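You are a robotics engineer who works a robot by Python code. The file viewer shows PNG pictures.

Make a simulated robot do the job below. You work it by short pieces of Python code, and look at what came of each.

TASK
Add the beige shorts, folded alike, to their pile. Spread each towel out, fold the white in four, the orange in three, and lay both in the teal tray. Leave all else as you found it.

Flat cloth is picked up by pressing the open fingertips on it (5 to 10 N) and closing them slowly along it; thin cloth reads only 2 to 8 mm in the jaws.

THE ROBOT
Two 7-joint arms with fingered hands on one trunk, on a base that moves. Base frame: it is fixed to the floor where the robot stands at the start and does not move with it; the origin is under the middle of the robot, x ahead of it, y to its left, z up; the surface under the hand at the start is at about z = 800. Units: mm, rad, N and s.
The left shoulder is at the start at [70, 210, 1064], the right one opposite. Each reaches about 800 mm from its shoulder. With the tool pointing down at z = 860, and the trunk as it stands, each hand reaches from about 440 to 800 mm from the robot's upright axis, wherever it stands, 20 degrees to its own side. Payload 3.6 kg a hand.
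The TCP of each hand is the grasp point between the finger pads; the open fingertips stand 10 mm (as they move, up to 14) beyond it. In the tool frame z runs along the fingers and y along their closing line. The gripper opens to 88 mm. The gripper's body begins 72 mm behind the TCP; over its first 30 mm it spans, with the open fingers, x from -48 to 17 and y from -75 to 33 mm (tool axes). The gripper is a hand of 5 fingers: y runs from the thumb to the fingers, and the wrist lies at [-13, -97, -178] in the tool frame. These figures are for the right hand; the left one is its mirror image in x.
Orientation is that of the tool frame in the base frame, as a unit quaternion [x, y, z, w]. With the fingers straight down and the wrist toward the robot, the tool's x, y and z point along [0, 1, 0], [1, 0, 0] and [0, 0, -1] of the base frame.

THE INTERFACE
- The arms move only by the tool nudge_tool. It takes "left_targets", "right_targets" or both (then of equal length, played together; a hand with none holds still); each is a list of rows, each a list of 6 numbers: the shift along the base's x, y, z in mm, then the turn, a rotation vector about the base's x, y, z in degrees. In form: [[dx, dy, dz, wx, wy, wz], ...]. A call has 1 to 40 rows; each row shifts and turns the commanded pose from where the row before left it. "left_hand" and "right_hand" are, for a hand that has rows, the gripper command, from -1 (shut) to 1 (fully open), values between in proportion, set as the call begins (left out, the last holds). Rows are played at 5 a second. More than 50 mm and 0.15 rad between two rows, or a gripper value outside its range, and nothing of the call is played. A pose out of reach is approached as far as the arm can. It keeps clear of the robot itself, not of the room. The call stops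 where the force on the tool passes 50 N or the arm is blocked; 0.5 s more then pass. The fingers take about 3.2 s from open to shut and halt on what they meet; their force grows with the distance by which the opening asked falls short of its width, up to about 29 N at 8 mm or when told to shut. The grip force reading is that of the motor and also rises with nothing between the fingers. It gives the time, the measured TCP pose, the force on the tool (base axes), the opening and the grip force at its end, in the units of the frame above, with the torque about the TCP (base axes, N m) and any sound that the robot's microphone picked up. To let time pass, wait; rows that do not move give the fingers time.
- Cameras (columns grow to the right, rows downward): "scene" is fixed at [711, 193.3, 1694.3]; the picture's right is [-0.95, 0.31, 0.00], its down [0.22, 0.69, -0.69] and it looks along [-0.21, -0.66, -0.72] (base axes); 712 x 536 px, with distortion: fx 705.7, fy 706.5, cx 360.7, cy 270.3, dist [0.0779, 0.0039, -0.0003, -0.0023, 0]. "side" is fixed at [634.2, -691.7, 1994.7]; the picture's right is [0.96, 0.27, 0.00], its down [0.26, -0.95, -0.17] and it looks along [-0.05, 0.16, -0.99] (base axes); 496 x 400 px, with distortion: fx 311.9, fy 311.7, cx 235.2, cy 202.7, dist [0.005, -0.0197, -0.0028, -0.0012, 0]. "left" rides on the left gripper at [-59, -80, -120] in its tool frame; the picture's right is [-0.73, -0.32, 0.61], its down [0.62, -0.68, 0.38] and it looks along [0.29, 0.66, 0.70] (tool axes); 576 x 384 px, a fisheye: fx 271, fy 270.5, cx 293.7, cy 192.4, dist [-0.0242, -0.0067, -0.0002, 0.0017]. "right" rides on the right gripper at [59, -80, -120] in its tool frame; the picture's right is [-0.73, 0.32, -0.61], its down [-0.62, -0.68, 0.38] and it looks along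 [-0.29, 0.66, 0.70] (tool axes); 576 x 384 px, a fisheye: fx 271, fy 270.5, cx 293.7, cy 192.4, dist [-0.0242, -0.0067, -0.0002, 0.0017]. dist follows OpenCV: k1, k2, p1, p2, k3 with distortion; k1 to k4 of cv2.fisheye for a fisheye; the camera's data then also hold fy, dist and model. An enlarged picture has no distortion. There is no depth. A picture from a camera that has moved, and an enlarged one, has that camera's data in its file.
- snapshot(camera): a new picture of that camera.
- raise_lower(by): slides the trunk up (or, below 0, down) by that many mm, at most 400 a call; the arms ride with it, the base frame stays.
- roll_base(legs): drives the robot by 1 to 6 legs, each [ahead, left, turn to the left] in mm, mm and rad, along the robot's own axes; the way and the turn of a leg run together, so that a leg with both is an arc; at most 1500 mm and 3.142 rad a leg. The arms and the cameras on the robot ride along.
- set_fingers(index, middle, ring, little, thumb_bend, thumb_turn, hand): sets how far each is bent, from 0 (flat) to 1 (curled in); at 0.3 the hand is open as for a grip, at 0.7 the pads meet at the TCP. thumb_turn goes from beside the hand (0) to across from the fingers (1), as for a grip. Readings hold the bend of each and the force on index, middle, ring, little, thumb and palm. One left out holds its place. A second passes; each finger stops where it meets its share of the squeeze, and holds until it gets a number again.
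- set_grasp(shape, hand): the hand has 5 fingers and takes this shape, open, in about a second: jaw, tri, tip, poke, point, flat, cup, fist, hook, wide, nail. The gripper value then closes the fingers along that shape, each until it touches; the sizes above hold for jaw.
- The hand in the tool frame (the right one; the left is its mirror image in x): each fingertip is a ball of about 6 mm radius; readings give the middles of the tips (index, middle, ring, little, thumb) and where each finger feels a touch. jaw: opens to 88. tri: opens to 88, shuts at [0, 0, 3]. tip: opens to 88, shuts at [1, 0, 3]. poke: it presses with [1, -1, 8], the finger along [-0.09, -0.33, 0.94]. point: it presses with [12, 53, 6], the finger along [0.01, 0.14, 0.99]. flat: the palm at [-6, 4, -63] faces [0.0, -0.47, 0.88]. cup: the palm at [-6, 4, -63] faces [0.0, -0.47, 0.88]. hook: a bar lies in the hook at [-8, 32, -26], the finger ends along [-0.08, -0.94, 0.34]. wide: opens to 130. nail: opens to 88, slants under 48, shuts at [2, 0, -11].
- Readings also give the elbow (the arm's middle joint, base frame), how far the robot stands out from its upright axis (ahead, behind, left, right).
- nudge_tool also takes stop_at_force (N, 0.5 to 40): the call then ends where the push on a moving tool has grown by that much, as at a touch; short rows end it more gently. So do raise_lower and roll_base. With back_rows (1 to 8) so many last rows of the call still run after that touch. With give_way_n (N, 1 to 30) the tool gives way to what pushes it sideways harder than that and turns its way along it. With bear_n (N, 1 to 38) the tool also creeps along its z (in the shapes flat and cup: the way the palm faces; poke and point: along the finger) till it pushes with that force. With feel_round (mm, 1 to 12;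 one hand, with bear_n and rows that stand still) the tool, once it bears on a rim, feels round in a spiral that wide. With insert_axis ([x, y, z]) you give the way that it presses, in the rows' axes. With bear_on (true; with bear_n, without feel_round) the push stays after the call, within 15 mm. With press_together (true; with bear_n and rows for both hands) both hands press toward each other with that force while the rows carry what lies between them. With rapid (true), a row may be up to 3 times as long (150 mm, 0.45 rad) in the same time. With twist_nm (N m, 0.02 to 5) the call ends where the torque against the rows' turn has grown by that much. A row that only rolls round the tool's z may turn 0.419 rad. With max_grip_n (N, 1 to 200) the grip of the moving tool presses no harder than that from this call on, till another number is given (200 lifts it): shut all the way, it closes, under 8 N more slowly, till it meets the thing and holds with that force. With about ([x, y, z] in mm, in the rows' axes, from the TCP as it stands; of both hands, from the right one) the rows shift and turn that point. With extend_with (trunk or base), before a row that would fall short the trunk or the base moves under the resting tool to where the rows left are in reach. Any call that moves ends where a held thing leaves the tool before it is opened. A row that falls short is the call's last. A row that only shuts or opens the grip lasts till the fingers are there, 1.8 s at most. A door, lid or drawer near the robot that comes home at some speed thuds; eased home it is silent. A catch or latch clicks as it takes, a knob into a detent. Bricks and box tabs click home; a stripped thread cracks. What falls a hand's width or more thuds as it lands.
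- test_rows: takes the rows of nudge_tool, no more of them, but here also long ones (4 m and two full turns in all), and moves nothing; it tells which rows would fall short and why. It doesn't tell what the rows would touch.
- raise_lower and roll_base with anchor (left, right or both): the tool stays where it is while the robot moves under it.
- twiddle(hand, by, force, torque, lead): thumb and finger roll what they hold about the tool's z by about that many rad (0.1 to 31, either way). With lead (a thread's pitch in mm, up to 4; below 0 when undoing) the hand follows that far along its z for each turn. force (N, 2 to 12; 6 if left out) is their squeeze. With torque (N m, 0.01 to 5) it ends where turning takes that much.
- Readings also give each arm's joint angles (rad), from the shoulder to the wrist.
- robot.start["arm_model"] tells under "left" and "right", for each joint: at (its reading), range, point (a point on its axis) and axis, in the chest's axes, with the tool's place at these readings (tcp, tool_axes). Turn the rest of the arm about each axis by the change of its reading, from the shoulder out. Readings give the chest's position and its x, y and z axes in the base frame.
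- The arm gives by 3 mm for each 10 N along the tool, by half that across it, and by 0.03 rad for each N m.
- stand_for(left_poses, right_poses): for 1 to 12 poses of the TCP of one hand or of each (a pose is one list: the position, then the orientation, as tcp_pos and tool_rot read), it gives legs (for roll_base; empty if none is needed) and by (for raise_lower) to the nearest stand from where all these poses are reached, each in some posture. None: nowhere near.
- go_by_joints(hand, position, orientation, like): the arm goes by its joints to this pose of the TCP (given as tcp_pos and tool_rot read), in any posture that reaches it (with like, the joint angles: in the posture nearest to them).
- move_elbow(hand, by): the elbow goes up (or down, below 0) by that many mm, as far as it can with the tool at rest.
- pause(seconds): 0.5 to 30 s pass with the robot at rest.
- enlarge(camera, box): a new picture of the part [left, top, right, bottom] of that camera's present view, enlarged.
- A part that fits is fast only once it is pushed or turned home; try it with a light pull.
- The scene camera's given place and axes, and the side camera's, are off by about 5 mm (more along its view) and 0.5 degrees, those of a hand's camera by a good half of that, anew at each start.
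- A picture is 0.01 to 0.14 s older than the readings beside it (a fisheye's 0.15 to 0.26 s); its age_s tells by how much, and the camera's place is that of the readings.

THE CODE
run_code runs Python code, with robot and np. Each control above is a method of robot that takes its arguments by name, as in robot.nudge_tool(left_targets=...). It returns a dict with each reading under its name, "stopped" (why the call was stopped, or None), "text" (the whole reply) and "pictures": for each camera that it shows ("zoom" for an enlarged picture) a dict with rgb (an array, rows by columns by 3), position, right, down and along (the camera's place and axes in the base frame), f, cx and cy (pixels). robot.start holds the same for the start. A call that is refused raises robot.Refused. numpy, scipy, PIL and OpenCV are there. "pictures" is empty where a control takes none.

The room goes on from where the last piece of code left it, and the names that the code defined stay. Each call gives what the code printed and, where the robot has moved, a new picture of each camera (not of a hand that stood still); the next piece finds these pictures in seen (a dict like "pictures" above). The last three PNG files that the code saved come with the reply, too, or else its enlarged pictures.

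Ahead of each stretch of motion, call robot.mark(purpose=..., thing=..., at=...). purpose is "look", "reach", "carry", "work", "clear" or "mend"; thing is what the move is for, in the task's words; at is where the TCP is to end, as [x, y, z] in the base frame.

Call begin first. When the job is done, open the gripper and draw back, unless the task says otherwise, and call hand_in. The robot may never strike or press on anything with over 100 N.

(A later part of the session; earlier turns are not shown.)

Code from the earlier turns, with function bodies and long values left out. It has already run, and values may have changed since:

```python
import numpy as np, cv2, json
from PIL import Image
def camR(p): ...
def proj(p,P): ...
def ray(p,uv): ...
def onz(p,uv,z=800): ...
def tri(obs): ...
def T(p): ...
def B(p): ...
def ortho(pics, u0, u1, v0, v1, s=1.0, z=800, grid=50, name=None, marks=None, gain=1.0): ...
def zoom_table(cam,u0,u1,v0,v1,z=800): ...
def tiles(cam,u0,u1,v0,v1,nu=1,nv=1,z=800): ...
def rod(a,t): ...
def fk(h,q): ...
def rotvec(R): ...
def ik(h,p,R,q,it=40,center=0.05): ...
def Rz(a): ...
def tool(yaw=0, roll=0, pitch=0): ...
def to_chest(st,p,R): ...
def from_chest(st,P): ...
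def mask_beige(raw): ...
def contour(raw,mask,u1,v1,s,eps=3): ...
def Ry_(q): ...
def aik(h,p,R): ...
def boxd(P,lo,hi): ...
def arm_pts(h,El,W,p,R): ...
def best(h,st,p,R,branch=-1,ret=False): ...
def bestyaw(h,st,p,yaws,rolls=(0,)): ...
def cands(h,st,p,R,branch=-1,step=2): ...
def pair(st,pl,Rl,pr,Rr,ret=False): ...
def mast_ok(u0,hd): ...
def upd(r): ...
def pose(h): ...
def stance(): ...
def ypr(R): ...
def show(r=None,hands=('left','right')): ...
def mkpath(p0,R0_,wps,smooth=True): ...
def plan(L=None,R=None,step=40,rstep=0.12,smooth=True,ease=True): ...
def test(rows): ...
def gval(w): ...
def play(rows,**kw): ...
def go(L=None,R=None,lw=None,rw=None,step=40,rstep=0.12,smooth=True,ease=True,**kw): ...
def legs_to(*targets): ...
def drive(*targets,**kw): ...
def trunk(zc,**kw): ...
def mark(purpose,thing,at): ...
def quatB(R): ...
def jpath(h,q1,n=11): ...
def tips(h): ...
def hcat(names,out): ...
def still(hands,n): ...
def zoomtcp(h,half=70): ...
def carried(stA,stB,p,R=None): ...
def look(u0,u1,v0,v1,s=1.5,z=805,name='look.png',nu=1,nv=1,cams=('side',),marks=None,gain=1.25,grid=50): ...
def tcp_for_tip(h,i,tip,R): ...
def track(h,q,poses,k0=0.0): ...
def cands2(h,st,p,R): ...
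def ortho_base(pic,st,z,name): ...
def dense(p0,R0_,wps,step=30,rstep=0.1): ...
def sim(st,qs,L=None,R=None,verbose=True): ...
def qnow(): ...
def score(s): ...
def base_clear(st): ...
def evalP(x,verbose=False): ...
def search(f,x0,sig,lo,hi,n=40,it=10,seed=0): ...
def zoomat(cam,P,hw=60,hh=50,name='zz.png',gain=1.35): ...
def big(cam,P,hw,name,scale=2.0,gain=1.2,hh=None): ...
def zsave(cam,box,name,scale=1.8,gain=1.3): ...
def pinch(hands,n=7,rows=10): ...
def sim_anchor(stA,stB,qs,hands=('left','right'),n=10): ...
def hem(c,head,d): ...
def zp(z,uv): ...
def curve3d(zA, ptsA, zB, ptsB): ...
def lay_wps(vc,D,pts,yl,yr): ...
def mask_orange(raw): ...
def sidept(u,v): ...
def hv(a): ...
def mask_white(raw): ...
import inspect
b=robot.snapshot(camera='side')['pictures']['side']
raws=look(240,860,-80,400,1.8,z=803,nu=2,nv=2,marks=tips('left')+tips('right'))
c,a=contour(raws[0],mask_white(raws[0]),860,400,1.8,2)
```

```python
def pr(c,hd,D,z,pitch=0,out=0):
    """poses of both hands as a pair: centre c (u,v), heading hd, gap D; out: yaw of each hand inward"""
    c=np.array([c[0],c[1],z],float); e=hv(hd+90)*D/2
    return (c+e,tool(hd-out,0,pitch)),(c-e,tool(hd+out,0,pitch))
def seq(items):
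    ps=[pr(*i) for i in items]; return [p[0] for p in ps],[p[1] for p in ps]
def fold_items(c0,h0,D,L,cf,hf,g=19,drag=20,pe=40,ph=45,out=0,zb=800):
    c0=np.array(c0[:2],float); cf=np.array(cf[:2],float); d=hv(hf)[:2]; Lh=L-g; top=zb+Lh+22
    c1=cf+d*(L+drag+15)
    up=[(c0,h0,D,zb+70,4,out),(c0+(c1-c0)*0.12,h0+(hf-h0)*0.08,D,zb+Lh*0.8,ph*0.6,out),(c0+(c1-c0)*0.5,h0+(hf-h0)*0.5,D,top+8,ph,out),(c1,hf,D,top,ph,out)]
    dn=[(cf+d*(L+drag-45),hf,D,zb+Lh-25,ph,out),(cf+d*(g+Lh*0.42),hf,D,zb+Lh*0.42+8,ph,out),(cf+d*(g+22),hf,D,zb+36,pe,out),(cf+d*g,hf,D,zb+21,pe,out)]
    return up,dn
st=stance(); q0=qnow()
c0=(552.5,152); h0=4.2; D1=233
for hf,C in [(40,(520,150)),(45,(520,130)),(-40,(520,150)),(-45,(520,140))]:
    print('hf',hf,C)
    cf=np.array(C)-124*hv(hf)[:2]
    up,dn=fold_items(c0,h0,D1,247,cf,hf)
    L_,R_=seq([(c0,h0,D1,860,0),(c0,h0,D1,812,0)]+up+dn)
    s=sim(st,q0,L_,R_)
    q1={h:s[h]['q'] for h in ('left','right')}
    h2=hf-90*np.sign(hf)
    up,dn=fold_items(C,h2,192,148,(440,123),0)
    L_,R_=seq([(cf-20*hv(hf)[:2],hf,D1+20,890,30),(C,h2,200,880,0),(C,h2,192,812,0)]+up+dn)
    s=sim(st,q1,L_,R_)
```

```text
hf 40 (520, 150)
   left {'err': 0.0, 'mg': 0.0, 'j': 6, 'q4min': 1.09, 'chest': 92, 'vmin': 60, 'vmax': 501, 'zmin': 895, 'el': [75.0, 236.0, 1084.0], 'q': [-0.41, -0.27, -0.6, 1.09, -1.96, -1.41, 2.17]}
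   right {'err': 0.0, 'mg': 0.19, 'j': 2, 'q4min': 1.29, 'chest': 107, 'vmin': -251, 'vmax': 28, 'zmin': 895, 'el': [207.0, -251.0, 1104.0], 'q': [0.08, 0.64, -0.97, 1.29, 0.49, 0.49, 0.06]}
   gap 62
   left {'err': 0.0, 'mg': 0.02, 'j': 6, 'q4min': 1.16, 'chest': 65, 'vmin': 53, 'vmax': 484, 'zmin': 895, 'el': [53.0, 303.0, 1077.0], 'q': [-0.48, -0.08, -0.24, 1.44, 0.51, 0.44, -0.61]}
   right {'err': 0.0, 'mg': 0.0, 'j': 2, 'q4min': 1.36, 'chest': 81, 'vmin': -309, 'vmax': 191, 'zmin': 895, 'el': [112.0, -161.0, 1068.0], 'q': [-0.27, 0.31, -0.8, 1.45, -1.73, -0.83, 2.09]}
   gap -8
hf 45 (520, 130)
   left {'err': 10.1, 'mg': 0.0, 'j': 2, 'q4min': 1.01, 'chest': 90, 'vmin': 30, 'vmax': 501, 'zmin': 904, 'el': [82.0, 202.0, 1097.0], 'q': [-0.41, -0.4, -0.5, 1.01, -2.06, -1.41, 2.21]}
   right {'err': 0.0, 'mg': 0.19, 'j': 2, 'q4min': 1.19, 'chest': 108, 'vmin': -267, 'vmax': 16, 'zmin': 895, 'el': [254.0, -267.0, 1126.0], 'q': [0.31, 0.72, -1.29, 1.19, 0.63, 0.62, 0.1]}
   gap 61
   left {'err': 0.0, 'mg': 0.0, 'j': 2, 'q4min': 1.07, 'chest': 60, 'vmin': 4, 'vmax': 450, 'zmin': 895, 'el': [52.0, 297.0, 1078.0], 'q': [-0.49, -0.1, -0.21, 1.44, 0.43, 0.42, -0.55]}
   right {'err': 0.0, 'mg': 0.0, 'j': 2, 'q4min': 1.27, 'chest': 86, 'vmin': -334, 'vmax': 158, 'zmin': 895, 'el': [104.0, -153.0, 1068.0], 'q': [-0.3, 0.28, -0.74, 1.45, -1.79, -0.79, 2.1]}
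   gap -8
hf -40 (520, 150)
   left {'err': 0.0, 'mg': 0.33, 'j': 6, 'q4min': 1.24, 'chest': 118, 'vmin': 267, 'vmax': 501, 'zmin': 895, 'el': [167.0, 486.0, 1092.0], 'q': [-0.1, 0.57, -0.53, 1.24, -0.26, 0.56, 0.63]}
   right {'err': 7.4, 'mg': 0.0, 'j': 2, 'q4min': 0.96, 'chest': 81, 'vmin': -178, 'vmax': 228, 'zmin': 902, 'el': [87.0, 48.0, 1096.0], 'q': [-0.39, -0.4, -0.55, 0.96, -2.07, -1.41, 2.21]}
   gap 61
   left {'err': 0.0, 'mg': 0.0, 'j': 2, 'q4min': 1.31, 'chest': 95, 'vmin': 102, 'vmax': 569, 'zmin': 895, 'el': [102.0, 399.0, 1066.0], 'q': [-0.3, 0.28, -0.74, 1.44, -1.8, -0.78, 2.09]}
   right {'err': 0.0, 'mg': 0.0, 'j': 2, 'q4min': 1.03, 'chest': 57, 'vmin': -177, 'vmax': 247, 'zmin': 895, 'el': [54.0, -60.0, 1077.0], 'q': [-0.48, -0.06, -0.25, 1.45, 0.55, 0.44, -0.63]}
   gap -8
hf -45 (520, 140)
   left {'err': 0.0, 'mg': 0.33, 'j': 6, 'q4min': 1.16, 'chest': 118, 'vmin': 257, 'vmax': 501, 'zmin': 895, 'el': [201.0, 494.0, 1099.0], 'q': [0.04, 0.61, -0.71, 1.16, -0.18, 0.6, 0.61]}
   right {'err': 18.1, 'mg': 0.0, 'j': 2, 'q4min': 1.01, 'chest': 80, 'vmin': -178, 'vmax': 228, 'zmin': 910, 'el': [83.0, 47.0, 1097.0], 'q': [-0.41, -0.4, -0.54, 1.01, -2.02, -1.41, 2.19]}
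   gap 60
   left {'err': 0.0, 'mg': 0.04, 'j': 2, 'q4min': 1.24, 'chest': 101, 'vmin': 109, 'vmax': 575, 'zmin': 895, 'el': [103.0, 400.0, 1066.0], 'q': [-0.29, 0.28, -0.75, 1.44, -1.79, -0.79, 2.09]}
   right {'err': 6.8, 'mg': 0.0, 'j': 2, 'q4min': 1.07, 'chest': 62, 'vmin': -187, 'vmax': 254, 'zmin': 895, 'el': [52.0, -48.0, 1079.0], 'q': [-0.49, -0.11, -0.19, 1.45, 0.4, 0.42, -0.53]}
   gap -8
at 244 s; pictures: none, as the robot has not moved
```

```python
src=inspect.getsource(sim).replace("q4min=round(Q[:,3].min(),2),","q2min=round(Q[:,1].min(),2),q4min=round(Q[:,3].min(),2),q6=round(abs(Q[:,5]).max(),2),dq=round(abs(np.diff(Q,axis=0)).max(),2),")
exec(src)
import time
t0=time.time()
for hf,C in [(-20,(520,130)),(-25,(520,120)),(-25,(500,100)),(-30,(500,100)),(-30,(540,100))]:
    print('hf',hf,C)
    cf=np.array(C)-124*hv(hf)[:2]
    up,dn=fold_items(c0,h0,D1,247,cf,hf)
    L_,R_=seq([(c0,h0,D1,860,0),(c0,h0,D1,812,0)]+up+dn)
    s=sim(st,q0,L_,R_)
print(time.time()-t0)
for u in (120,160,200):
    print(u,[round(base_clear((u,-120,h))) for h in (20,30,40,50)])
```

```text
hf -20 (520, 130)
   left {'err': 0.0, 'mg': 0.33, 'j': 6, 'q2min': 0.02, 'q4min': 1.48, 'q6': 1.08, 'dq': 0.21, 'chest': 118, 'vmin': 264, 'vmax': 501, 'zmin': 895, 'el': [57.0, 340.0, 1073.0], 'q': [-0.47, 0.02, 0.03, 1.48, -0.89, 0.49, 0.77]}
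   right {'err': 0.0, 'mg': 0.0, 'j': 2, 'q2min': -0.4, 'q4min': 1.33, 'q6': 1.02, 'dq': 0.14, 'chest': 87, 'vmin': -178, 'vmax': 109, 'zmin': 895, 'el': [38.0, -42.0, 1086.0], 'q': [-0.53, -0.1, -0.54, 1.33, -2.11, -1.02, 2.16]}
   gap 64
hf -25 (520, 120)
   left {'err': 0.0, 'mg': 0.33, 'j': 6, 'q2min': 0.15, 'q4min': 1.45, 'q6': 1.08, 'dq': 0.21, 'chest': 118, 'vmin': 252, 'vmax': 501, 'zmin': 895, 'el': [75.0, 379.0, 1070.0], 'q': [-0.41, 0.15, -0.1, 1.45, -0.75, 0.45, 0.73]}
   right {'err': 0.0, 'mg': 0.0, 'j': 2, 'q2min': -0.4, 'q4min': 1.29, 'q6': 1.1, 'dq': 0.11, 'chest': 84, 'vmin': -178, 'vmax': 127, 'zmin': 895, 'el': [41.0, -26.0, 1088.0], 'q': [-0.53, -0.15, -0.53, 1.29, -2.1, -1.1, 2.17]}
   gap 63
hf -25 (500, 100)
   left {'err': 0.0, 'mg': 0.33, 'j': 6, 'q2min': 0.07, 'q4min': 1.48, 'q6': 1.08, 'dq': 0.21, 'chest': 115, 'vmin': 232, 'vmax': 501, 'zmin': 895, 'el': [57.0, 354.0, 1074.0], 'q': [-0.47, 0.07, -0.06, 1.48, -0.85, 0.48, 0.74]}
   right {'err': 0.0, 'mg': 0.0, 'j': 2, 'q2min': -0.4, 'q4min': 1.34, 'q6': 1.08, 'dq': 0.13, 'chest': 84, 'vmin': -178, 'vmax': 107, 'zmin': 895, 'el': [22.0, -37.0, 1095.0], 'q': [-0.59, -0.11, -0.51, 1.34, -2.13, -1.08, 2.21]}
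   gap 63
hf -30 (500, 100)
   left {'err': 0.0, 'mg': 0.33, 'j': 6, 'q2min': 0.23, 'q4min': 1.45, 'q6': 1.08, 'dq': 0.21, 'chest': 116, 'vmin': 230, 'vmax': 501, 'zmin': 895, 'el': [81.0, 398.0, 1072.0], 'q': [-0.39, 0.23, -0.2, 1.45, -0.69, 0.45, 0.71]}
   right {'err': 0.0, 'mg': 0.0, 'j': 2, 'q2min': -0.4, 'q4min': 1.27, 'q6': 1.18, 'dq': 0.12, 'chest': 82, 'vmin': -178, 'vmax': 135, 'zmin': 895, 'el': [31.0, -17.0, 1095.0], 'q': [-0.57, -0.18, -0.52, 1.27, -2.12, -1.18, 2.2]}
   gap 62
hf -30 (540, 100)
   left {'err': 0.0, 'mg': 0.33, 'j': 6, 'q2min': 0.26, 'q4min': 1.37, 'q6': 1.08, 'dq': 0.21, 'chest': 118, 'vmin': 230, 'vmax': 501, 'zmin': 895, 'el': [117.0, 407.0, 1065.0], 'q': [-0.27, 0.26, -0.27, 1.37, -0.61, 0.4, 0.7]}
   right {'err': 0.0, 'mg': 0.0, 'j': 2, 'q2min': -0.4, 'q4min': 1.26, 'q6': 1.13, 'dq': 0.11, 'chest': 85, 'vmin': -178, 'vmax': 135, 'zmin': 895, 'el': [54.0, -12.0, 1085.0], 'q': [-0.49, -0.2, -0.49, 1.26, -2.08, -1.13, 2.15]}
   gap 62
1.0452461242675781
120 [127, 99, 73, 47]
160 [87, 59, 33, 7]
200 [47, 19, -7, -33]
at 244 s; pictures: none, as the robot has not moved
```

```python
def score(s):
    v=[]
    for h in ('left','right'):
        if h not in s: continue
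        a=s[h]; v+=[(a['q2min']+0.13),a['mg']+0.05,(a['chest']-30)/200,0.5-a['err']/5,(a['q4min']-0.4)/2,(0.6-a['dq'])]
    return min(v)
def f1(x,hf,verbose=False,st_=None):
    Cu,Cv,ph,pe,out=x
    cf=np.array([Cu,Cv])-124*hv(hf)[:2]
    up,dn=fold_items(c0,h0,D1,247,cf,hf,pe=pe,ph=ph,out=out)
    L_,R_=seq([(c0,h0,D1,860,0,out),(c0,h0,D1,812,0,out)]+up+dn)
    s=sim(st_ or st,q0,L_,R_,verbose=verbose)
    return score(s) if not verbose else s
for hf in (-20,-30):
  for ph,pe in ((20,20),(30,30),(45,35)):
    for out in (0,8):
      for C in ((500,90),(580,90)):
        print(hf,ph,pe,out,C,round(f1([C[0],C[1],ph,pe,out],hf),2))
```

```text
-20 20 20 0 (500, 90) -0.27
-20 20 20 0 (580, 90) -0.27
-20 20 20 8 (500, 90) -0.27
-20 20 20 8 (580, 90) -0.27
-20 30 30 0 (500, 90) -0.27
-20 30 30 0 (580, 90) -0.27
-20 30 30 8 (500, 90) -0.27
-20 30 30 8 (580, 90) -0.27
-20 45 35 0 (500, 90) -0.27
-20 45 35 0 (580, 90) -0.27
-20 45 35 8 (500, 90) -0.27
-20 45 35 8 (580, 90) -0.27
-30 20 20 0 (500, 90) -0.27
-30 20 20 0 (580, 90) -0.27
-30 20 20 8 (500, 90) -0.27
-30 20 20 8 (580, 90) -0.27
-30 30 30 0 (500, 90) -0.27
-30 30 30 0 (580, 90) -0.27
-30 30 30 8 (500, 90) -0.27
-30 30 30 8 (580, 90) -0.27
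-30 45 35 0 (500, 90) -0.27
-30 45 35 0 (580, 90) -0.27
-30 45 35 8 (500, 90) -0.27
-30 45 35 8 (580, 90) -0.27
at 244 s; pictures: none, as the robot has not moved
```

```python
def trace(st,qs,h,w):
    P,Rr,_,_=fk(h,np.array(qs[h])); p0=from_chest(st,P); R0_=Rz(st[2])@Rr
    dd=dense(p0,R0_,w); ps=[to_chest(st,p,R_) for p,R_ in dd]
    tr=track(h,qs[h],ps,0.01)
    for i in range(7,len(tr),8): print(np.round(dd[i][0]),np.round(ypr(dd[i][1])),np.round(tr[i][0],2),round(tr[i][1],1),np.round(from_chest(st,tr[i][2][3])))
hf=-20; C=(520,100); cf=np.array(C)-124*hv(hf)[:2]
up,dn=fold_items(c0,h0,D1,247,cf,hf,pe=35,ph=40)
L_,R_=seq([(c0,h0,D1,860,0),(c0,h0,D1,812,0)]+up+dn)
trace(st,q0,'right',R_); print(); trace(st,q0,'left',L_)
```

```text
[561.  36. 860.] [ 4.  0. -0.] [-0.08 -0.22 -0.11  1.65 -0.24 -0.94  0.02] 0.0 [ 175.  -17. 1061.]
[561.  36. 812.] [ 4.  0. -0.] [-0.05 -0.19 -0.1   1.46 -0.24 -0.78  0.07] 0.0 [ 184.  -24. 1059.]
[561.  36. 870.] [4. 0. 4.] [-0.12 -0.19 -0.14  1.7  -0.24 -0.89  0.05] 0.0 [ 164.  -24. 1059.]
[571.  23. 982.] [ 2.  0. 24.] [-0.25 -0.17 -0.19  2.04 -0.28 -0.76  0.07] 0.0 [ 123.  -29. 1062.]
[ 594.  -16. 1058.] [-8.  0. 40.] [-0.27 -0.28 -0.12  2.14 -0.48 -0.54  0.16] 0.0 [ 120.    3. 1070.]
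[ 629.  -64. 1050.] [-20.   0.  40.] [-0.13 -0.4   0.03  2.   -0.73 -0.51  0.32] 0.0 [ 162.   33. 1077.]
[ 572.  -43. 1003.] [-20.   0.  40.] [-0.36 -0.4  -0.04  2.   -1.05 -0.36  0.68] 0.0 [  99.   35. 1086.]
[471.  -6. 904.] [-20.   0.  40.] [-0.58 -0.18 -0.27  1.78 -1.94 -0.56  1.8 ] 0.0 [  30.  -24. 1093.]
[402.  19. 836.] [-20.  -0.  35.] [-0.62 -0.11 -0.38  1.57 -2.03 -0.75  2.02] 0.0 [  17.  -42. 1097.]
[381.  26. 821.] [-20.   0.  35.] [-0.61 -0.09 -0.43  1.49 -2.05 -0.83  2.09] 0.0 [  17.  -48. 1096.]

[544. 268. 860.] [ 4.  0. -0.] [ 0.08  0.44 -0.68  1.74 -0.1  -1.08  0.9 ] 0.0 [ 215.  449. 1078.]
[544. 268. 812.] [ 4.  0. -0.] [ 0.09  0.39 -0.7   1.56 -0.16 -0.93  0.94] 0.0 [ 216.  434. 1072.]
[544. 268. 870.] [4. 0. 4.] [ 0.05  0.45 -0.68  1.79 -0.18 -1.05  0.93] 0.0 [ 205.  452. 1077.]
[562. 256. 982.] [ 2.  0. 24.] [-0.01  0.49 -0.66  2.08 -0.46 -1.06  0.99] 0.0 [ 188.  462. 1080.]
[ 626.  214. 1058.] [-8.  0. 40.] [ 0.15  0.46 -0.69  2.03 -0.52 -0.83  0.97] 0.0 [ 234.  454. 1084.]
[ 708.  155. 1050.] [-20.   0.  40.] [ 0.46  0.37 -0.81  1.65 -0.29 -0.57  0.89] 0.0 [ 318.  427. 1107.]
[ 652.  176. 1003.] [-20.   0.  40.] [ 0.23  0.42 -0.74  1.75 -0.46 -0.49  0.96] 0.0 [ 255.  441. 1084.]
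[551. 213. 904.] [-20.   0.  40.] [-0.25  0.24 -0.38  1.7  -0.93 -0.07  1.07] 0.0 [ 120.  397. 1062.]
[482. 238. 836.] [-20.  -0.  35.] [-0.44  0.1  -0.17  1.6  -0.99  0.18  0.94] 0.0 [  66.  358. 1071.]
[461. 245. 821.] [-20.   0.  35.] [-0.48  0.04 -0.09  1.56 -0.96  0.29  0.85] 0.0 [  54.  344. 1075.]
at 244 s; pictures: none, as the robot has not moved
```

```python
def with_elbow(h,st,p,R,q,dz):
    pc,Rc=to_chest(st,p,R); Q,El,W,mg,d=aik(h,pc,Rc); Et=from_chest(st,El)
    ok=(np.sign(Q[:,5])==np.sign(q[5]))&(mg>0); i0=np.where(ok)[0][np.abs(Q[ok]-q).sum(1).argmin()]
    sg=1 if h=='left' else -1
    lat=(Et-Et[i0])@hv(st[2]+90)*sg
    c=np.where(ok&((lat>0) if dz>0 else (lat<=0)))[0]; i=c[np.abs(Et[c,2]-Et[i0,2]-dz).argmin()]
    return Q[i],Et[i]
L_,R_=seq([(c0,h0,D1,860,0)]); s=sim(st,q0,L_,R_); qh={h:s[h]['q'] for h in ('left','right')}
for dz in (20,40,70):
    q,e=with_elbow('right',st,*R_[0],qh['right'],dz); print(dz,np.round(q,2),np.round(e))
    for hf,C in ((-20,(520,100)),(-30,(520,100))):
        cf=np.array(C)-124*hv(hf)[:2]
        up,dn=fold_items(c0,h0,D1,247,cf,hf,pe=35,ph=40)
        l,r_=seq([(c0,h0,D1,812,0)]+up+dn); sim(st,{'left':qh['left'],'right':q},l,r_)
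```

```text
left {'err': 0.0, 'mg': 0.33, 'j': 6, 'q2min': 0.44, 'q4min': 1.74, 'q6': 1.08, 'dq': 0.21, 'chest': 159, 'vmin': 274, 'vmax': 501, 'zmin': 994, 'el': [215.0, 449.0, 1078.0], 'q': [0.08, 0.44, -0.68, 1.74, -0.1, -1.08, 0.9]}
   right {'err': 0.0, 'mg': 0.19, 'j': 2, 'q2min': -0.22, 'q4min': 1.65, 'q6': 0.94, 'dq': 0.1, 'chest': 127, 'vmin': -178, 'vmax': 16, 'zmin': 1003, 'el': [175.0, -17.0, 1061.0], 'q': [-0.08, -0.22, -0.11, 1.65, -0.24, -0.94, 0.02]}
   gap 65
20 [ 0.21  0.37 -0.8   1.65 -0.06 -1.06  0.84] [ 250. -179. 1077.]
   left {'err': 0.0, 'mg': 0.35, 'j': 6, 'q2min': 0.04, 'q4min': 1.56, 'q6': 1.06, 'dq': 0.08, 'chest': 112, 'vmin': 232, 'vmax': 462, 'zmin': 911, 'el': [54.0, 344.0, 1075.0], 'q': [-0.48, 0.04, -0.09, 1.56, -0.96, 0.29, 0.85]}
   right {'err': 0.0, 'mg': 0.19, 'j': 6, 'q2min': 0.22, 'q4min': 1.46, 'q6': 1.23, 'dq': 0.05, 'chest': 99, 'vmin': -208, 'vmax': 77, 'zmin': 911, 'el': [76.0, -131.0, 1071.0], 'q': [-0.37, 0.22, -0.9, 1.49, -1.56, -1.23, 1.98]}
   gap 64
   left {'err': 0.0, 'mg': 0.35, 'j': 6, 'q2min': 0.36, 'q4min': 1.49, 'q6': 1.06, 'dq': 0.07, 'chest': 113, 'vmin': 227, 'vmax': 462, 'zmin': 911, 'el': [106.0, 431.0, 1075.0], 'q': [-0.31, 0.36, -0.36, 1.49, -0.53, 0.24, 0.69]}
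   right {'err': 0.0, 'mg': 0.0, 'j': 6, 'q2min': 0.07, 'q4min': 1.37, 'q6': 1.41, 'dq': 0.05, 'chest': 91, 'vmin': -209, 'vmax': 131, 'zmin': 911, 'el': [84.0, -85.0, 1065.0], 'q': [-0.34, 0.07, -0.93, 1.37, -1.55, -1.41, 2.0]}
   gap 62
40 [ 0.33  0.46 -1.    1.65 -0.01 -1.06  1.02] [ 279. -202. 1096.]
   left {'err': 0.0, 'mg': 0.35, 'j': 6, 'q2min': 0.04, 'q4min': 1.56, 'q6': 1.06, 'dq': 0.08, 'chest': 112, 'vmin': 232, 'vmax': 462, 'zmin': 911, 'el': [54.0, 344.0, 1075.0], 'q': [-0.48, 0.04, -0.09, 1.56, -0.96, 0.29, 0.85]}
   right {'err': 0.0, 'mg': 0.04, 'j': 6, 'q2min': 0.3, 'q4min': 1.46, 'q6': 1.38, 'dq': 0.05, 'chest': 101, 'vmin': -240, 'vmax': 77, 'zmin': 911, 'el': [109.0, -152.0, 1066.0], 'q': [-0.25, 0.3, -1.09, 1.49, -1.41, -1.38, 1.99]}
   gap 64
   left {'err': 0.0, 'mg': 0.35, 'j': 6, 'q2min': 0.36, 'q4min': 1.49, 'q6': 1.06, 'dq': 0.07, 'chest': 113, 'vmin': 227, 'vmax': 462, 'zmin': 911, 'el': [106.0, 431.0, 1075.0], 'q': [-0.31, 0.36, -0.36, 1.49, -0.53, 0.24, 0.69]}
   right {'err': 0.0, 'mg': 0.0, 'j': 6, 'q2min': 0.07, 'q4min': 1.37, 'q6': 1.41, 'dq': 0.05, 'chest': 92, 'vmin': -239, 'vmax': 131, 'zmin': 911, 'el': [84.0, -85.0, 1065.0], 'q': [-0.34, 0.07, -0.93, 1.37, -1.55, -1.41, 2.0]}
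   gap 62
70 [ 0.54  0.55 -1.3   1.65  0.06 -1.06  1.26] [ 320. -222. 1127.]
   left {'err': 0.0, 'mg': 0.35, 'j': 6, 'q2min': 0.04, 'q4min': 1.56, 'q6': 1.06, 'dq': 0.08, 'chest': 112, 'vmin': 232, 'vmax': 462, 'zmin': 911, 'el': [54.0, 344.0, 1075.0], 'q': [-0.48, 0.04, -0.09, 1.56, -0.96, 0.29, 0.85]}
   right {'err': 0.0, 'mg': 0.0, 'j': 6, 'q2min': 0.31, 'q4min': 1.46, 'q6': 1.41, 'dq': 0.05, 'chest': 102, 'vmin': -269, 'vmax': 77, 'zmin': 911, 'el': [118.0, -156.0, 1065.0], 'q': [-0.22, 0.31, -1.14, 1.49, -1.37, -1.41, 2.0]}
   gap 64
   left {'err': 0.0, 'mg': 0.35, 'j': 6, 'q2min': 0.36, 'q4min': 1.49, 'q6': 1.06, 'dq': 0.07, 'chest': 113, 'vmin': 227, 'vmax': 462, 'zmin': 911, 'el': [106.0, 431.0, 1075.0], 'q': [-0.31, 0.36, -0.36, 1.49, -0.53, 0.24, 0.69]}
   right {'err': 0.0, 'mg': 0.0, 'j': 6, 'q2min': 0.07, 'q4min': 1.37, 'q6': 1.41, 'dq': 0.08, 'chest': 93, 'vmin': -267, 'vmax': 131, 'zmin': 911, 'el': [84.0, -85.0, 1065.0], 'q': [-0.34, 0.07, -0.93, 1.37, -1.55, -1.41, 2.0]}
   gap 62
at 244 s; pictures: none, as the robot has not moved
```

```python
def now_pose(h,st,q):
    P,Rr,_,_=fk(h,np.array(q)); return from_chest(st,P),Rz(st[2])@Rr
qA=dict(q0)
for dz in (0,15,30,45):
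    q,e=with_elbow('right',st,*pose('right'),q0['right'],dz) if dz else (q0['right'],0)
    l,r_=seq([(c0,h0,D1,860,0)]); s=sim(st,{'left':q0['left'],'right':q},l,r_,verbose=False); print(dz,np.round(q,2),np.round(s['right']['q'],2),s['right']['el'])
q,e=with_elbow('right',st,*pose('right'),q0['right'],35); qA['right']=q
hf=-22; C=np.array([520,100.]); cf=C-124*hv(hf)[:2]
up,dn=fold_items(c0,h0,D1,247,cf,hf,pe=35,ph=40)
l,r_=seq([(c0,h0,D1,860,0),(c0,h0,D1,812,0)]+up+dn+[(cf-25*hv(hf)[:2],hf,D1,880,25)]); s=sim(st,qA,l,r_); qB={h:s[h]['q'] for h in ('left','right')}
def f2(x,verbose=False,D2=196):
    u,v,hd,hf2,cu,cv=x; stB=(u,v,hd,1360); h2=hf+90
    up,dn=fold_items(C,h2,D2,148,(cu,cv),hf2,pe=35,ph=35,out=4)
    l,r_=seq([(C,h2,D2,880,0,4),(C,h2,D2,812,0,4)]+up+dn)
    s=sim(stB,qB,l,r_,verbose=verbose)
    return min(score(s),(base_clear(stB)-20)/100,(s['gap']+15)/40)-0.0002*np.hypot(u-st[0],v-st[1])-0.001*abs(hd) if not verbose else s
t0=time.time()
x,sc=search(f2,[140,-100,35,25,470,60],[30,50,8,10,30,30],[60,-300,10,-10,400,40],[220,100,55,60,560,160],n=24,it=7); print(np.round(x),sc,time.time()-t0); s=f2(x,True)
```

```text
0 [-0.75  0.42 -0.33  2.02  0.31 -0.52 -0.37] [-0.08 -0.22 -0.11  1.65 -0.24 -0.94  0.02] [ 175.  -17. 1061.]
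15 [-0.39  0.82 -0.89  2.02 -0.32 -0.54  0.69] [ 0.16  0.33 -0.74  1.65 -0.07 -1.05  0.77] [ 240. -168. 1072.]
30 [ 0.12  0.95 -1.53  2.02 -0.57 -0.7   1.26] [ 0.52  0.54 -1.27  1.65  0.05 -1.05  1.23] [ 316. -220. 1125.]
45 [ 0.66  0.85 -2.19  2.02 -0.65 -0.91  1.67] [ 0.94  0.55 -1.84  1.65  0.16 -1.01  1.67] [ 389. -221. 1191.]
   left {'err': 0.0, 'mg': 0.33, 'j': 6, 'q2min': 0.12, 'q4min': 1.55, 'q6': 1.08, 'dq': 0.21, 'chest': 112, 'vmin': 231, 'vmax': 501, 'zmin': 911, 'el': [62.0, 493.0, 1118.0], 'q': [-0.52, 0.59, -0.48, 1.98, -0.69, -0.29, 1.01]}
   right {'err': 0.0, 'mg': 0.0, 'j': 6, 'q2min': 0.27, 'q4min': 1.46, 'q6': 1.41, 'dq': 0.11, 'chest': 101, 'vmin': -311, 'vmax': 97, 'zmin': 911, 'el': [62.0, -157.0, 1081.0], 'q': [-0.42, 0.31, -1.05, 1.86, -1.32, -1.41, 1.7]}
   gap 63
[ 161. -158.   24.   52.  470.   62.] 0.04848363505119911 34.48543381690979
   left {'err': 0.0, 'mg': 0.08, 'j': 6, 'q2min': 0.0, 'q4min': 1.53, 'q6': 1.33, 'dq': 0.14, 'chest': 129, 'vmin': 10, 'vmax': 153, 'zmin': 911, 'el': [34.0, 64.0, 1069.0], 'q': [-0.39, 0.19, -0.58, 1.53, -1.57, -0.97, 1.94]}
   right {'err': 0.0, 'mg': 0.12, 'j': 6, 'q2min': 0.03, 'q4min': 1.04, 'q6': 1.3, 'dq': 0.35, 'chest': 118, 'vmin': -428, 'vmax': -12, 'zmin': 911, 'el': [320.0, -349.0, 1054.0], 'q': [-0.09, 0.15, -0.56, 1.31, -0.12, 0.1, 0.2]}
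   gap 18
at 244 s; pictures: none, as the robot has not moved
```

```python
q,e=with_elbow('right',st,*pose('right'),q0['right'],12); qA['right']=q; print(np.round(q,2))
hf=-22; C=np.array([500,110.]); cf=C-124*hv(hf)[:2]
up,dn=fold_items(c0,h0,D1,247,cf,hf,pe=35,ph=40)
l,r_=seq([(c0,h0,D1,860,0),(c0,h0,D1,812,0)]+up+dn+[(cf-25*hv(hf)[:2],hf,D1,880,25)]); s=sim(st,qA,l,r_); qB={h:s[h]['q'] for h in ('left','right')}
for B_ in [(130,-100,25),(130,-100,35),(140,-180,25),(140,-180,35),(130,-180,42),(150,-230,30)]:
  for hf2 in (25,45):
    x=list(B_)+[hf2,455,60]
    stB=tuple(B_)+(1360,); h2=hf+90
    up,dn=fold_items(C,h2,196,148,(455,60),hf2,pe=35,ph=35,out=4)
    l,r_=seq([(C,h2,196,880,0,4),(C,h2,196,812,0,4)]+up+dn)
    s=sim(stB,qB,l,r_,verbose=False); print(B_,hf2,round(score(s),2),'gap',s['gap'],round(base_clear(stB)),{h:[s[h][k] for k in ('err','q2min','q6','q4min','chest','dq')] for h in ('left','right')})
```

```text
[-0.46  0.79 -0.8   2.02 -0.25 -0.52  0.58]
   left {'err': 0.0, 'mg': 0.33, 'j': 6, 'q2min': 0.11, 'q4min': 1.56, 'q6': 1.08, 'dq': 0.21, 'chest': 111, 'vmin': 241, 'vmax': 501, 'zmin': 911, 'el': [40.0, 491.0, 1129.0], 'q': [-0.61, 0.58, -0.41, 2.0, -0.75, -0.24, 1.04]}
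   right {'err': 0.0, 'mg': 0.22, 'j': 6, 'q2min': 0.11, 'q4min': 1.45, 'q6': 1.19, 'dq': 0.09, 'chest': 90, 'vmin': -279, 'vmax': 107, 'zmin': 911, 'el': [-6.0, -106.0, 1109.0], 'q': [-0.68, 0.13, -0.81, 1.84, -1.56, -1.15, 1.69]}
   gap 63
(130, -100, 25) 25 -0.11 gap 19 103 {'left': [np.float64(0.0), np.float64(-0.14), np.float64(1.31), np.float64(1.51), 123, np.float64(0.16)], 'right': [np.float64(0.0), np.float64(-0.24), np.float64(1.01), np.float64(1.18), 106, np.float64(0.32)]}
(130, -100, 25) 45 -0.01 gap 19 103 {'left': [np.float64(0.0), np.float64(-0.14), np.float64(1.31), np.float64(1.48), 123, np.float64(0.16)], 'right': [np.float64(0.0), np.float64(0.09), np.float64(1.01), np.float64(1.18), 114, np.float64(0.32)]}
(130, -100, 35) 25 -0.2 gap 27 76 {'left': [np.float64(0.0), np.float64(-0.18), np.float64(1.29), np.float64(1.44), 124, np.float64(0.16)], 'right': [np.float64(0.0), np.float64(-0.33), np.float64(1.02), np.float64(1.35), 95, np.float64(0.31)]}
(130, -100, 35) 45 -0.05 gap 27 76 {'left': [np.float64(0.0), np.float64(-0.18), np.float64(1.29), np.float64(1.41), 124, np.float64(0.16)], 'right': [np.float64(0.0), np.float64(0.17), np.float64(1.02), np.float64(1.35), 114, np.float64(0.31)]}
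(140, -180, 25) 25 -0.27 gap 19 93 {'left': [np.float64(0.0), np.float64(-0.22), np.float64(1.34), np.float64(1.51), 118, np.float64(0.15)], 'right': [np.float64(0.0), np.float64(-0.4), np.float64(1.02), np.float64(0.9), 107, np.float64(0.3)]}
(140, -180, 25) 45 -0.02 gap 19 93 {'left': [np.float64(0.0), np.float64(0.08), np.float64(1.34), np.float64(1.54), 133, np.float64(0.15)], 'right': [np.float64(0.0), np.float64(-0.15), np.float64(1.02), np.float64(0.9), 108, np.float64(0.3)]}
(140, -180, 35) 25 -0.27 gap 27 66 {'left': [np.float64(0.0), np.float64(-0.11), np.float64(1.32), np.float64(1.43), 130, np.float64(0.16)], 'right': [np.float64(0.0), np.float64(-0.4), np.float64(1.02), np.float64(1.13), 107, np.float64(0.29)]}
(140, -180, 35) 45 0.09 gap 27 66 {'left': [np.float64(0.0), np.float64(0.02), np.float64(1.32), np.float64(1.47), 133, np.float64(0.16)], 'right': [np.float64(0.0), np.float64(-0.04), np.float64(1.02), np.float64(1.13), 114, np.float64(0.29)]}
(130, -180, 42) 25 -0.27 gap 32 58 {'left': [np.float64(0.0), np.float64(-0.08), np.float64(1.3), np.float64(1.32), 132, np.float64(0.16)], 'right': [np.float64(0.0), np.float64(-0.4), np.float64(1.02), np.float64(1.23), 108, np.float64(0.4)]}
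(130, -180, 42) 45 0.08 gap 32 58 {'left': [np.float64(0.0), np.float64(-0.05), np.float64(1.3), np.float64(1.38), 132, np.float64(0.16)], 'right': [np.float64(0.0), np.float64(-0.04), np.float64(1.02), np.float64(1.23), 115, np.float64(0.29)]}
(150, -230, 30) 25 -0.27 gap 23 69 {'left': [np.float64(0.0), np.float64(0.04), np.float64(1.32), np.float64(1.44), 142, np.float64(0.15)], 'right': [np.float64(0.0), np.float64(-0.4), np.float64(1.02), np.float64(0.79), 100, np.float64(0.29)]}
(150, -230, 30) 45 -0.12 gap 23 69 {'left': [np.float64(0.0), np.float64(0.18), np.float64(1.32), np.float64(1.51), 142, np.float64(0.15)], 'right': [np.float64(0.0), np.float64(-0.25), np.float64(1.02), np.float64(0.79), 100, np.float64(0.29)]}
at 244 s; pictures: none, as the robot has not moved
```

```python
pc,Rc=to_chest(st,*pose('right')); Q,El,W,mg,d=aik('right',pc,Rc); Et=from_chest(st,El)
for q,e,m in zip(Q,Et,mg):
    if q[5]<0 and m>0: print(np.round(q,2),np.round(e),round(m,2))
l,r_=seq([(c0,h0,D1,850,0),(c0,h0,D1,819,0)])
pL,RL=pose('left'); pR,RR=pose('right')
l=[(pL+[15,0,15],RL)]+l; r_=[(pR+[12,6,35],RR)]+r_
t=test(plan(l,r_))
```

```text
[-0.79 -0.35  0.22  2.02  0.65 -0.95 -1.44] [ -15.   11. 1135.] 0.05
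[-0.8  -0.29  0.18  2.02  0.65 -0.91 -1.38] [ -21.   -4. 1133.] 0.11
[-0.81 -0.24  0.13  2.02  0.65 -0.88 -1.31] [ -26.  -20. 1132.] 0.17
[-0.81 -0.18  0.09  2.02  0.64 -0.84 -1.25] [ -29.  -36. 1131.] 0.22
[-0.82 -0.12  0.05  2.02  0.63 -0.81 -1.18] [ -32.  -53. 1130.] 0.28
[-0.82 -0.06  0.01  2.02  0.62 -0.77 -1.11] [ -33.  -69. 1130.] 0.33
[-0.82 -0.   -0.03  2.02  0.6  -0.74 -1.04] [ -34.  -86. 1129.] 0.33
[-0.82  0.05 -0.06  2.02  0.58 -0.7  -0.97] [ -33. -102. 1129.] 0.34
[-0.81  0.11 -0.1   2.02  0.55 -0.67 -0.89] [ -31. -119. 1129.] 0.34
[-0.8   0.17 -0.14  2.02  0.52 -0.64 -0.8 ] [ -28. -135. 1129.] 0.35
[-0.79  0.22 -0.19  2.02  0.48 -0.61 -0.71] [ -24. -151. 1129.] 0.36
[-0.78  0.28 -0.23  2.02  0.43 -0.58 -0.61] [ -18. -167. 1130.] 0.37
[-0.77  0.34 -0.27  2.02  0.38 -0.56 -0.51] [ -12. -182. 1131.] 0.38
[-0.75  0.39 -0.32  2.02  0.32 -0.54 -0.4 ] [  -4. -197. 1131.] 0.4
[-0.73  0.45 -0.36  2.02  0.26 -0.52 -0.29] [   4. -211. 1132.] 0.42
[-0.7   0.5  -0.41  2.02  0.19 -0.51 -0.17] [  13. -225. 1133.] 0.45
[-0.68  0.55 -0.47  2.02  0.12 -0.5  -0.04] [  24. -238. 1135.] 0.48
[-0.64  0.6  -0.53  2.02  0.04 -0.49  0.08] [  35. -250. 1136.] 0.49
[-0.6   0.65 -0.59  2.02 -0.03 -0.49  0.21] [  47. -261. 1138.] 0.49
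[-0.56  0.7  -0.65  2.02 -0.11 -0.5   0.34] [  59. -272. 1140.] 0.49
[-0.51  0.74 -0.72  2.02 -0.18 -0.51  0.46] [  73. -281. 1141.] 0.49
[-0.46  0.79 -0.8   2.02 -0.25 -0.52  0.58] [  87. -290. 1143.] 0.49
[-0.39  0.82 -0.89  2.02 -0.32 -0.54  0.69] [ 101. -297. 1146.] 0.49
[-0.32  0.86 -0.98  2.02 -0.38 -0.56  0.8 ] [ 116. -304. 1148.] 0.49
[-0.25  0.89 -1.08  2.02 -0.43 -0.58  0.91] [ 132. -309. 1150.] 0.49
[-0.16  0.91 -1.18  2.02 -0.47 -0.61  1.  ] [ 148. -314. 1153.] 0.49
[-0.07  0.93 -1.29  2.02 -0.51 -0.64  1.09] [ 164. -317. 1155.] 0.49
[ 0.02  0.95 -1.41  2.02 -0.55 -0.67  1.18] [ 180. -319. 1157.] 0.49
[ 0.12  0.95 -1.53  2.02 -0.57 -0.7   1.26] [ 196. -320. 1160.] 0.49
[ 0.22  0.95 -1.65  2.02 -0.6  -0.73  1.34] [ 213. -320. 1163.] 0.49
[ 0.32  0.94 -1.77  2.02 -0.61 -0.77  1.41] [ 229. -318. 1165.] 0.49
[ 0.41  0.93 -1.88  2.02 -0.63 -0.8   1.48] [ 245. -316. 1168.] 0.49
[ 0.5   0.91 -1.99  2.02 -0.64 -0.84  1.55] [ 261. -312. 1170.] 0.49
[ 0.58  0.88 -2.1   2.02 -0.65 -0.87  1.61] [ 277. -307. 1173.] 0.47
[ 0.66  0.85 -2.19  2.02 -0.65 -0.91  1.67] [ 292. -302. 1176.] 0.37
[ 0.73  0.81 -2.28  2.02 -0.65 -0.95  1.73] [ 307. -295. 1178.] 0.29
[ 0.79  0.77 -2.36  2.02 -0.65 -0.98  1.79] [ 321. -287. 1181.] 0.2
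[ 0.84  0.73 -2.44  2.02 -0.64 -1.02  1.85] [ 335. -278. 1183.] 0.13
[ 0.89  0.69 -2.51  2.02 -0.64 -1.06  1.9 ] [ 348. -268. 1185.] 0.06
10 rows: every row is in reach
at 244 s; pictures: scene, side
```

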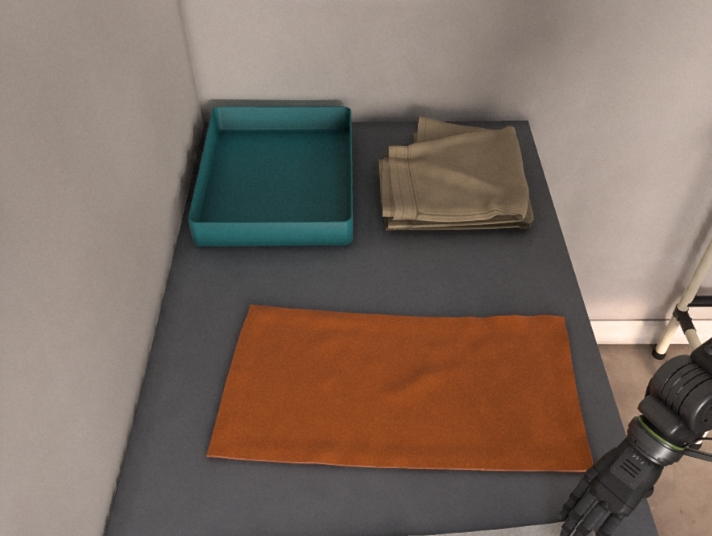

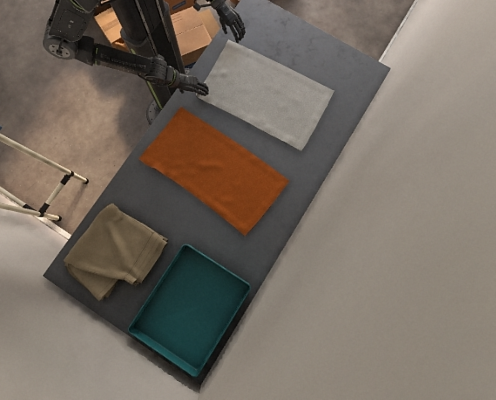

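```python
hf=-22; C=np.array([500,110.]); cf=C-124*hv(hf)[:2]
up,dn=fold_items(c0,h0,D1,247,cf,hf,pe=35,ph=40)
l,r_=seq([(c0,h0,D1,850,0),(c0,h0,D1,812,0)]+up+dn)
l=[(pL+[15,0,15],RL)]+l; r_=[(pR+[12,6,35],RR)]+r_
t=test(plan(l,r_))
```

```text
31 rows: every row is in reach
at 244 s; pictures: scene, side
```

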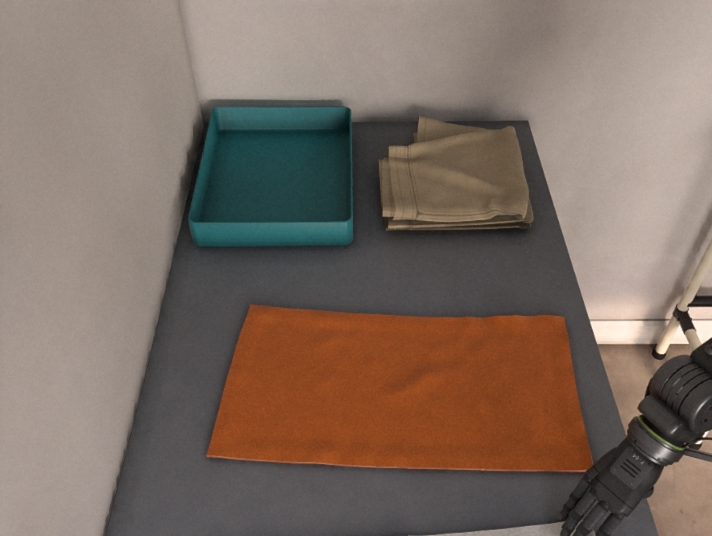

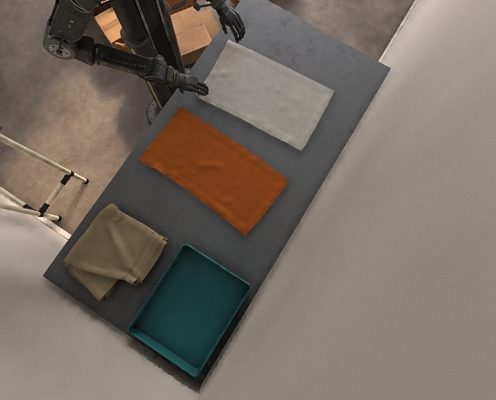

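```python
l,r_=seq([(c0-np.array([25,2]),h0,D1,850,0),(c0,h0,D1,819,0)])
l=[(pL+[25,0,12],RL)]+l; r_=[(pR+[12,6,35],RR)]+r_
mark('reach','white towel',r_[-1][0])
r=go(l,r_,lw=46,rw=46); show()
print(r['left_fingertips'],r['right_fingertips'],r['right_shape'])
raws=look(240,860,-80,400,1.6,z=803,nu=2,nv=2,marks=tips('left')+tips('right'))
l,r_=seq(up+dn); t=test(plan(l,r_)); s=sim(stance(),qnow(),l,r_)
```

```text
stopped: None | t 246.5 | stance [ 101.24  122.69    0.15 1360.6 ]
  left p [544.5 267.9 818.5] ypr [ 4.  0. -1.] F [-0.7 -0.8 -0.2] w 45.2 gf 0.1 ff [0.0, 0.0, 0.1, 0.1, 0.1, 0.0] 
      q [0.08, 0.405, -0.703, 1.595, -0.138, -0.96, 0.927] el [ 218.  438. 1074.]
  right p [562.   36.1 818.4] ypr [ 4. -0. -0.] F [-0.2  0.   1.3] w 45.5 gf 0.1 ff [0.0, 0.0, 0.0, 0.1, 0.0, 0.0] 
      q [0.08, 0.206, -0.597, 1.497, -0.154, -0.901, 0.641] el [ 221. -133. 1060.]
[[-5.1, 28.5, 3.4], [9.6, 28.9, 3.6], [23.0, 28.6, 0.0], [35.7, 31.3, -10.2], [-0.6, -30.5, 2.6]] [[5.6, 29.0, 2.7], [-9.2, 29.1, 4.6], [-23.2, 29.2, -0.3], [-35.3, 30.4, -10.1], [0.0, -28.6, 2.8]] jaw
21 rows: every row is in reach
   left {'err': 0.0, 'mg': 0.35, 'j': 6, 'q2min': 0.11, 'q4min': 1.57, 'q6': 1.06, 'dq': 0.08, 'chest': 111, 'vmin': 241, 'vmax': 464, 'zmin': 911, 'el': [45.0, 365.0, 1080.0], 'q': [-0.51, 0.11, -0.11, 1.57, -0.88, 0.31, 0.82]}
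   right {'err': 0.0, 'mg': 0.28, 'j': 6, 'q2min': 0.07, 'q4min': 1.45, 'q6': 1.13, 'dq': 0.07, 'chest': 90, 'vmin': -161, 'vmax': 97, 'zmin': 911, 'el': [38.0, -88.0, 1083.0], 'q': [-0.52, 0.07, -0.73, 1.45, -1.78, -1.13, 2.02]}
   gap 63
at 247 s; pictures: scene, right, left, side, look.png
```

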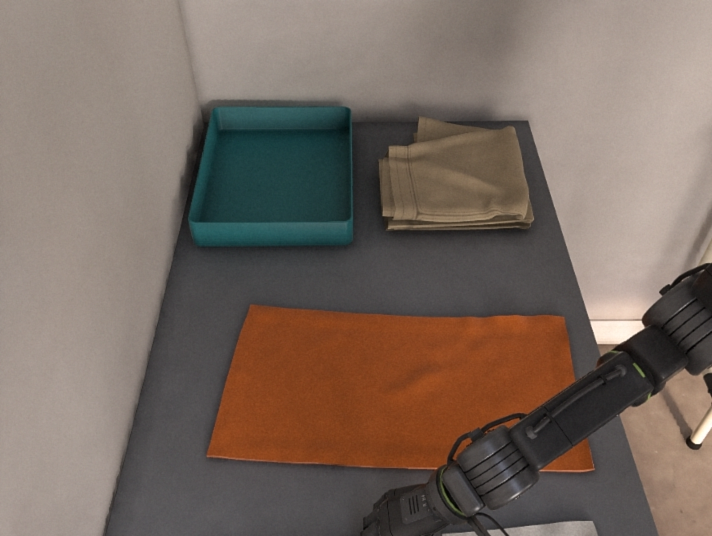

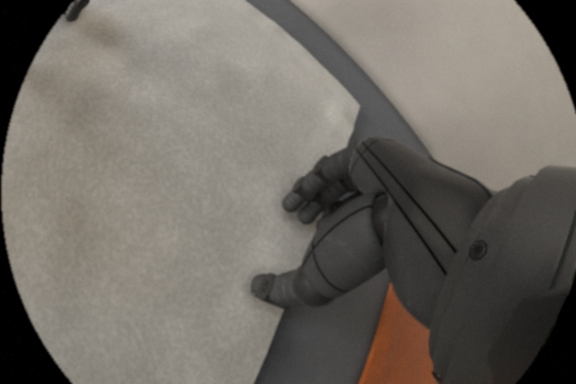

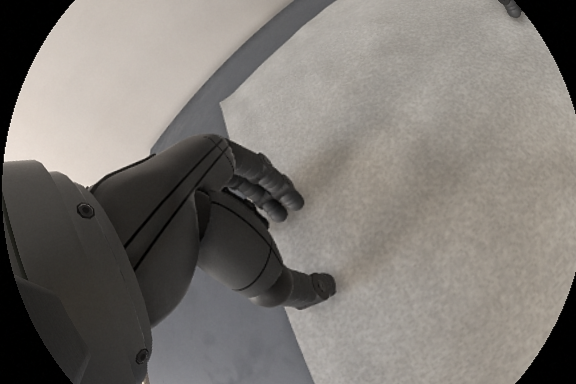

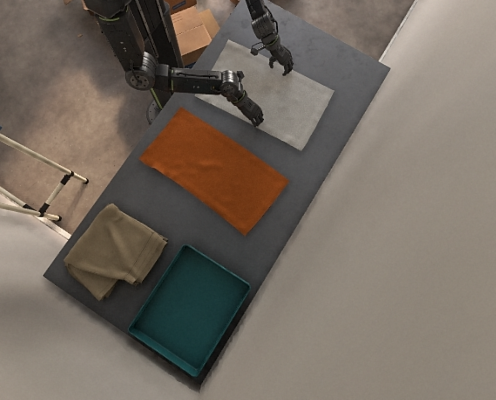

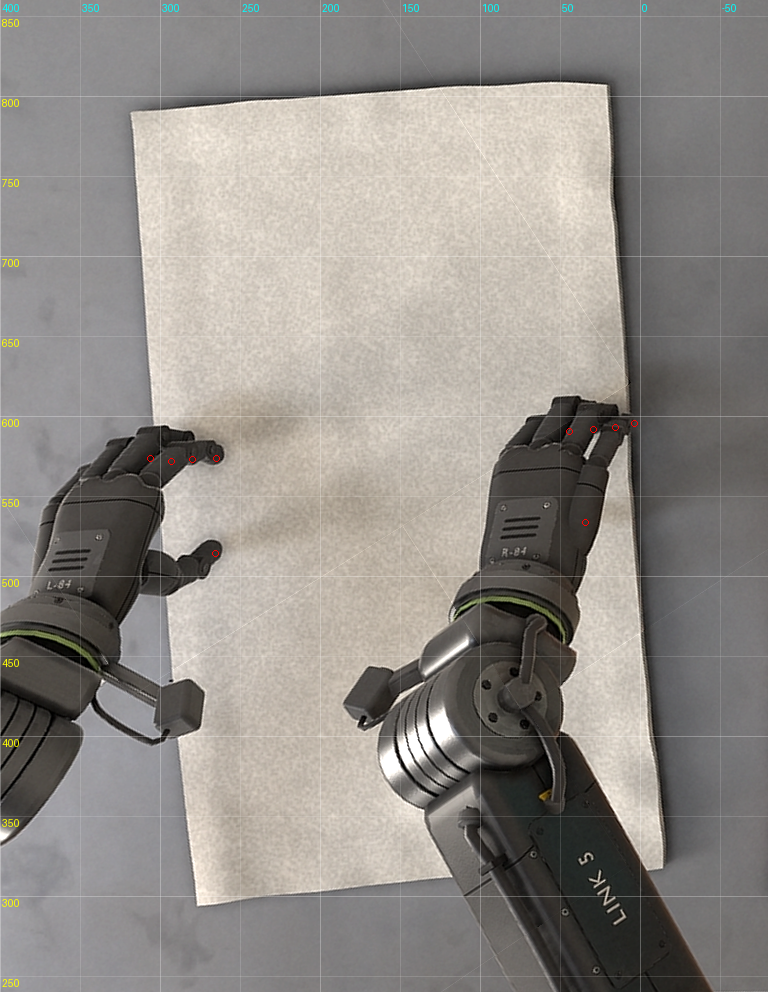

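```python
rl=look(450,860,150,400,1.6,z=803,cams=('left',),name='a.png',gain=1.1)
rr=look(450,860,-60,190,1.6,z=803,cams=('right',),name='b.png',gain=1.1)
rs=look(260,560,-120,30,2.2,z=803,cams=('scene','side'),name='c.png',gain=1.3)
hcat(['a.png','b.png'],'ab.png')
```

```text
at 247 s; pictures: c.png, ab.png
```

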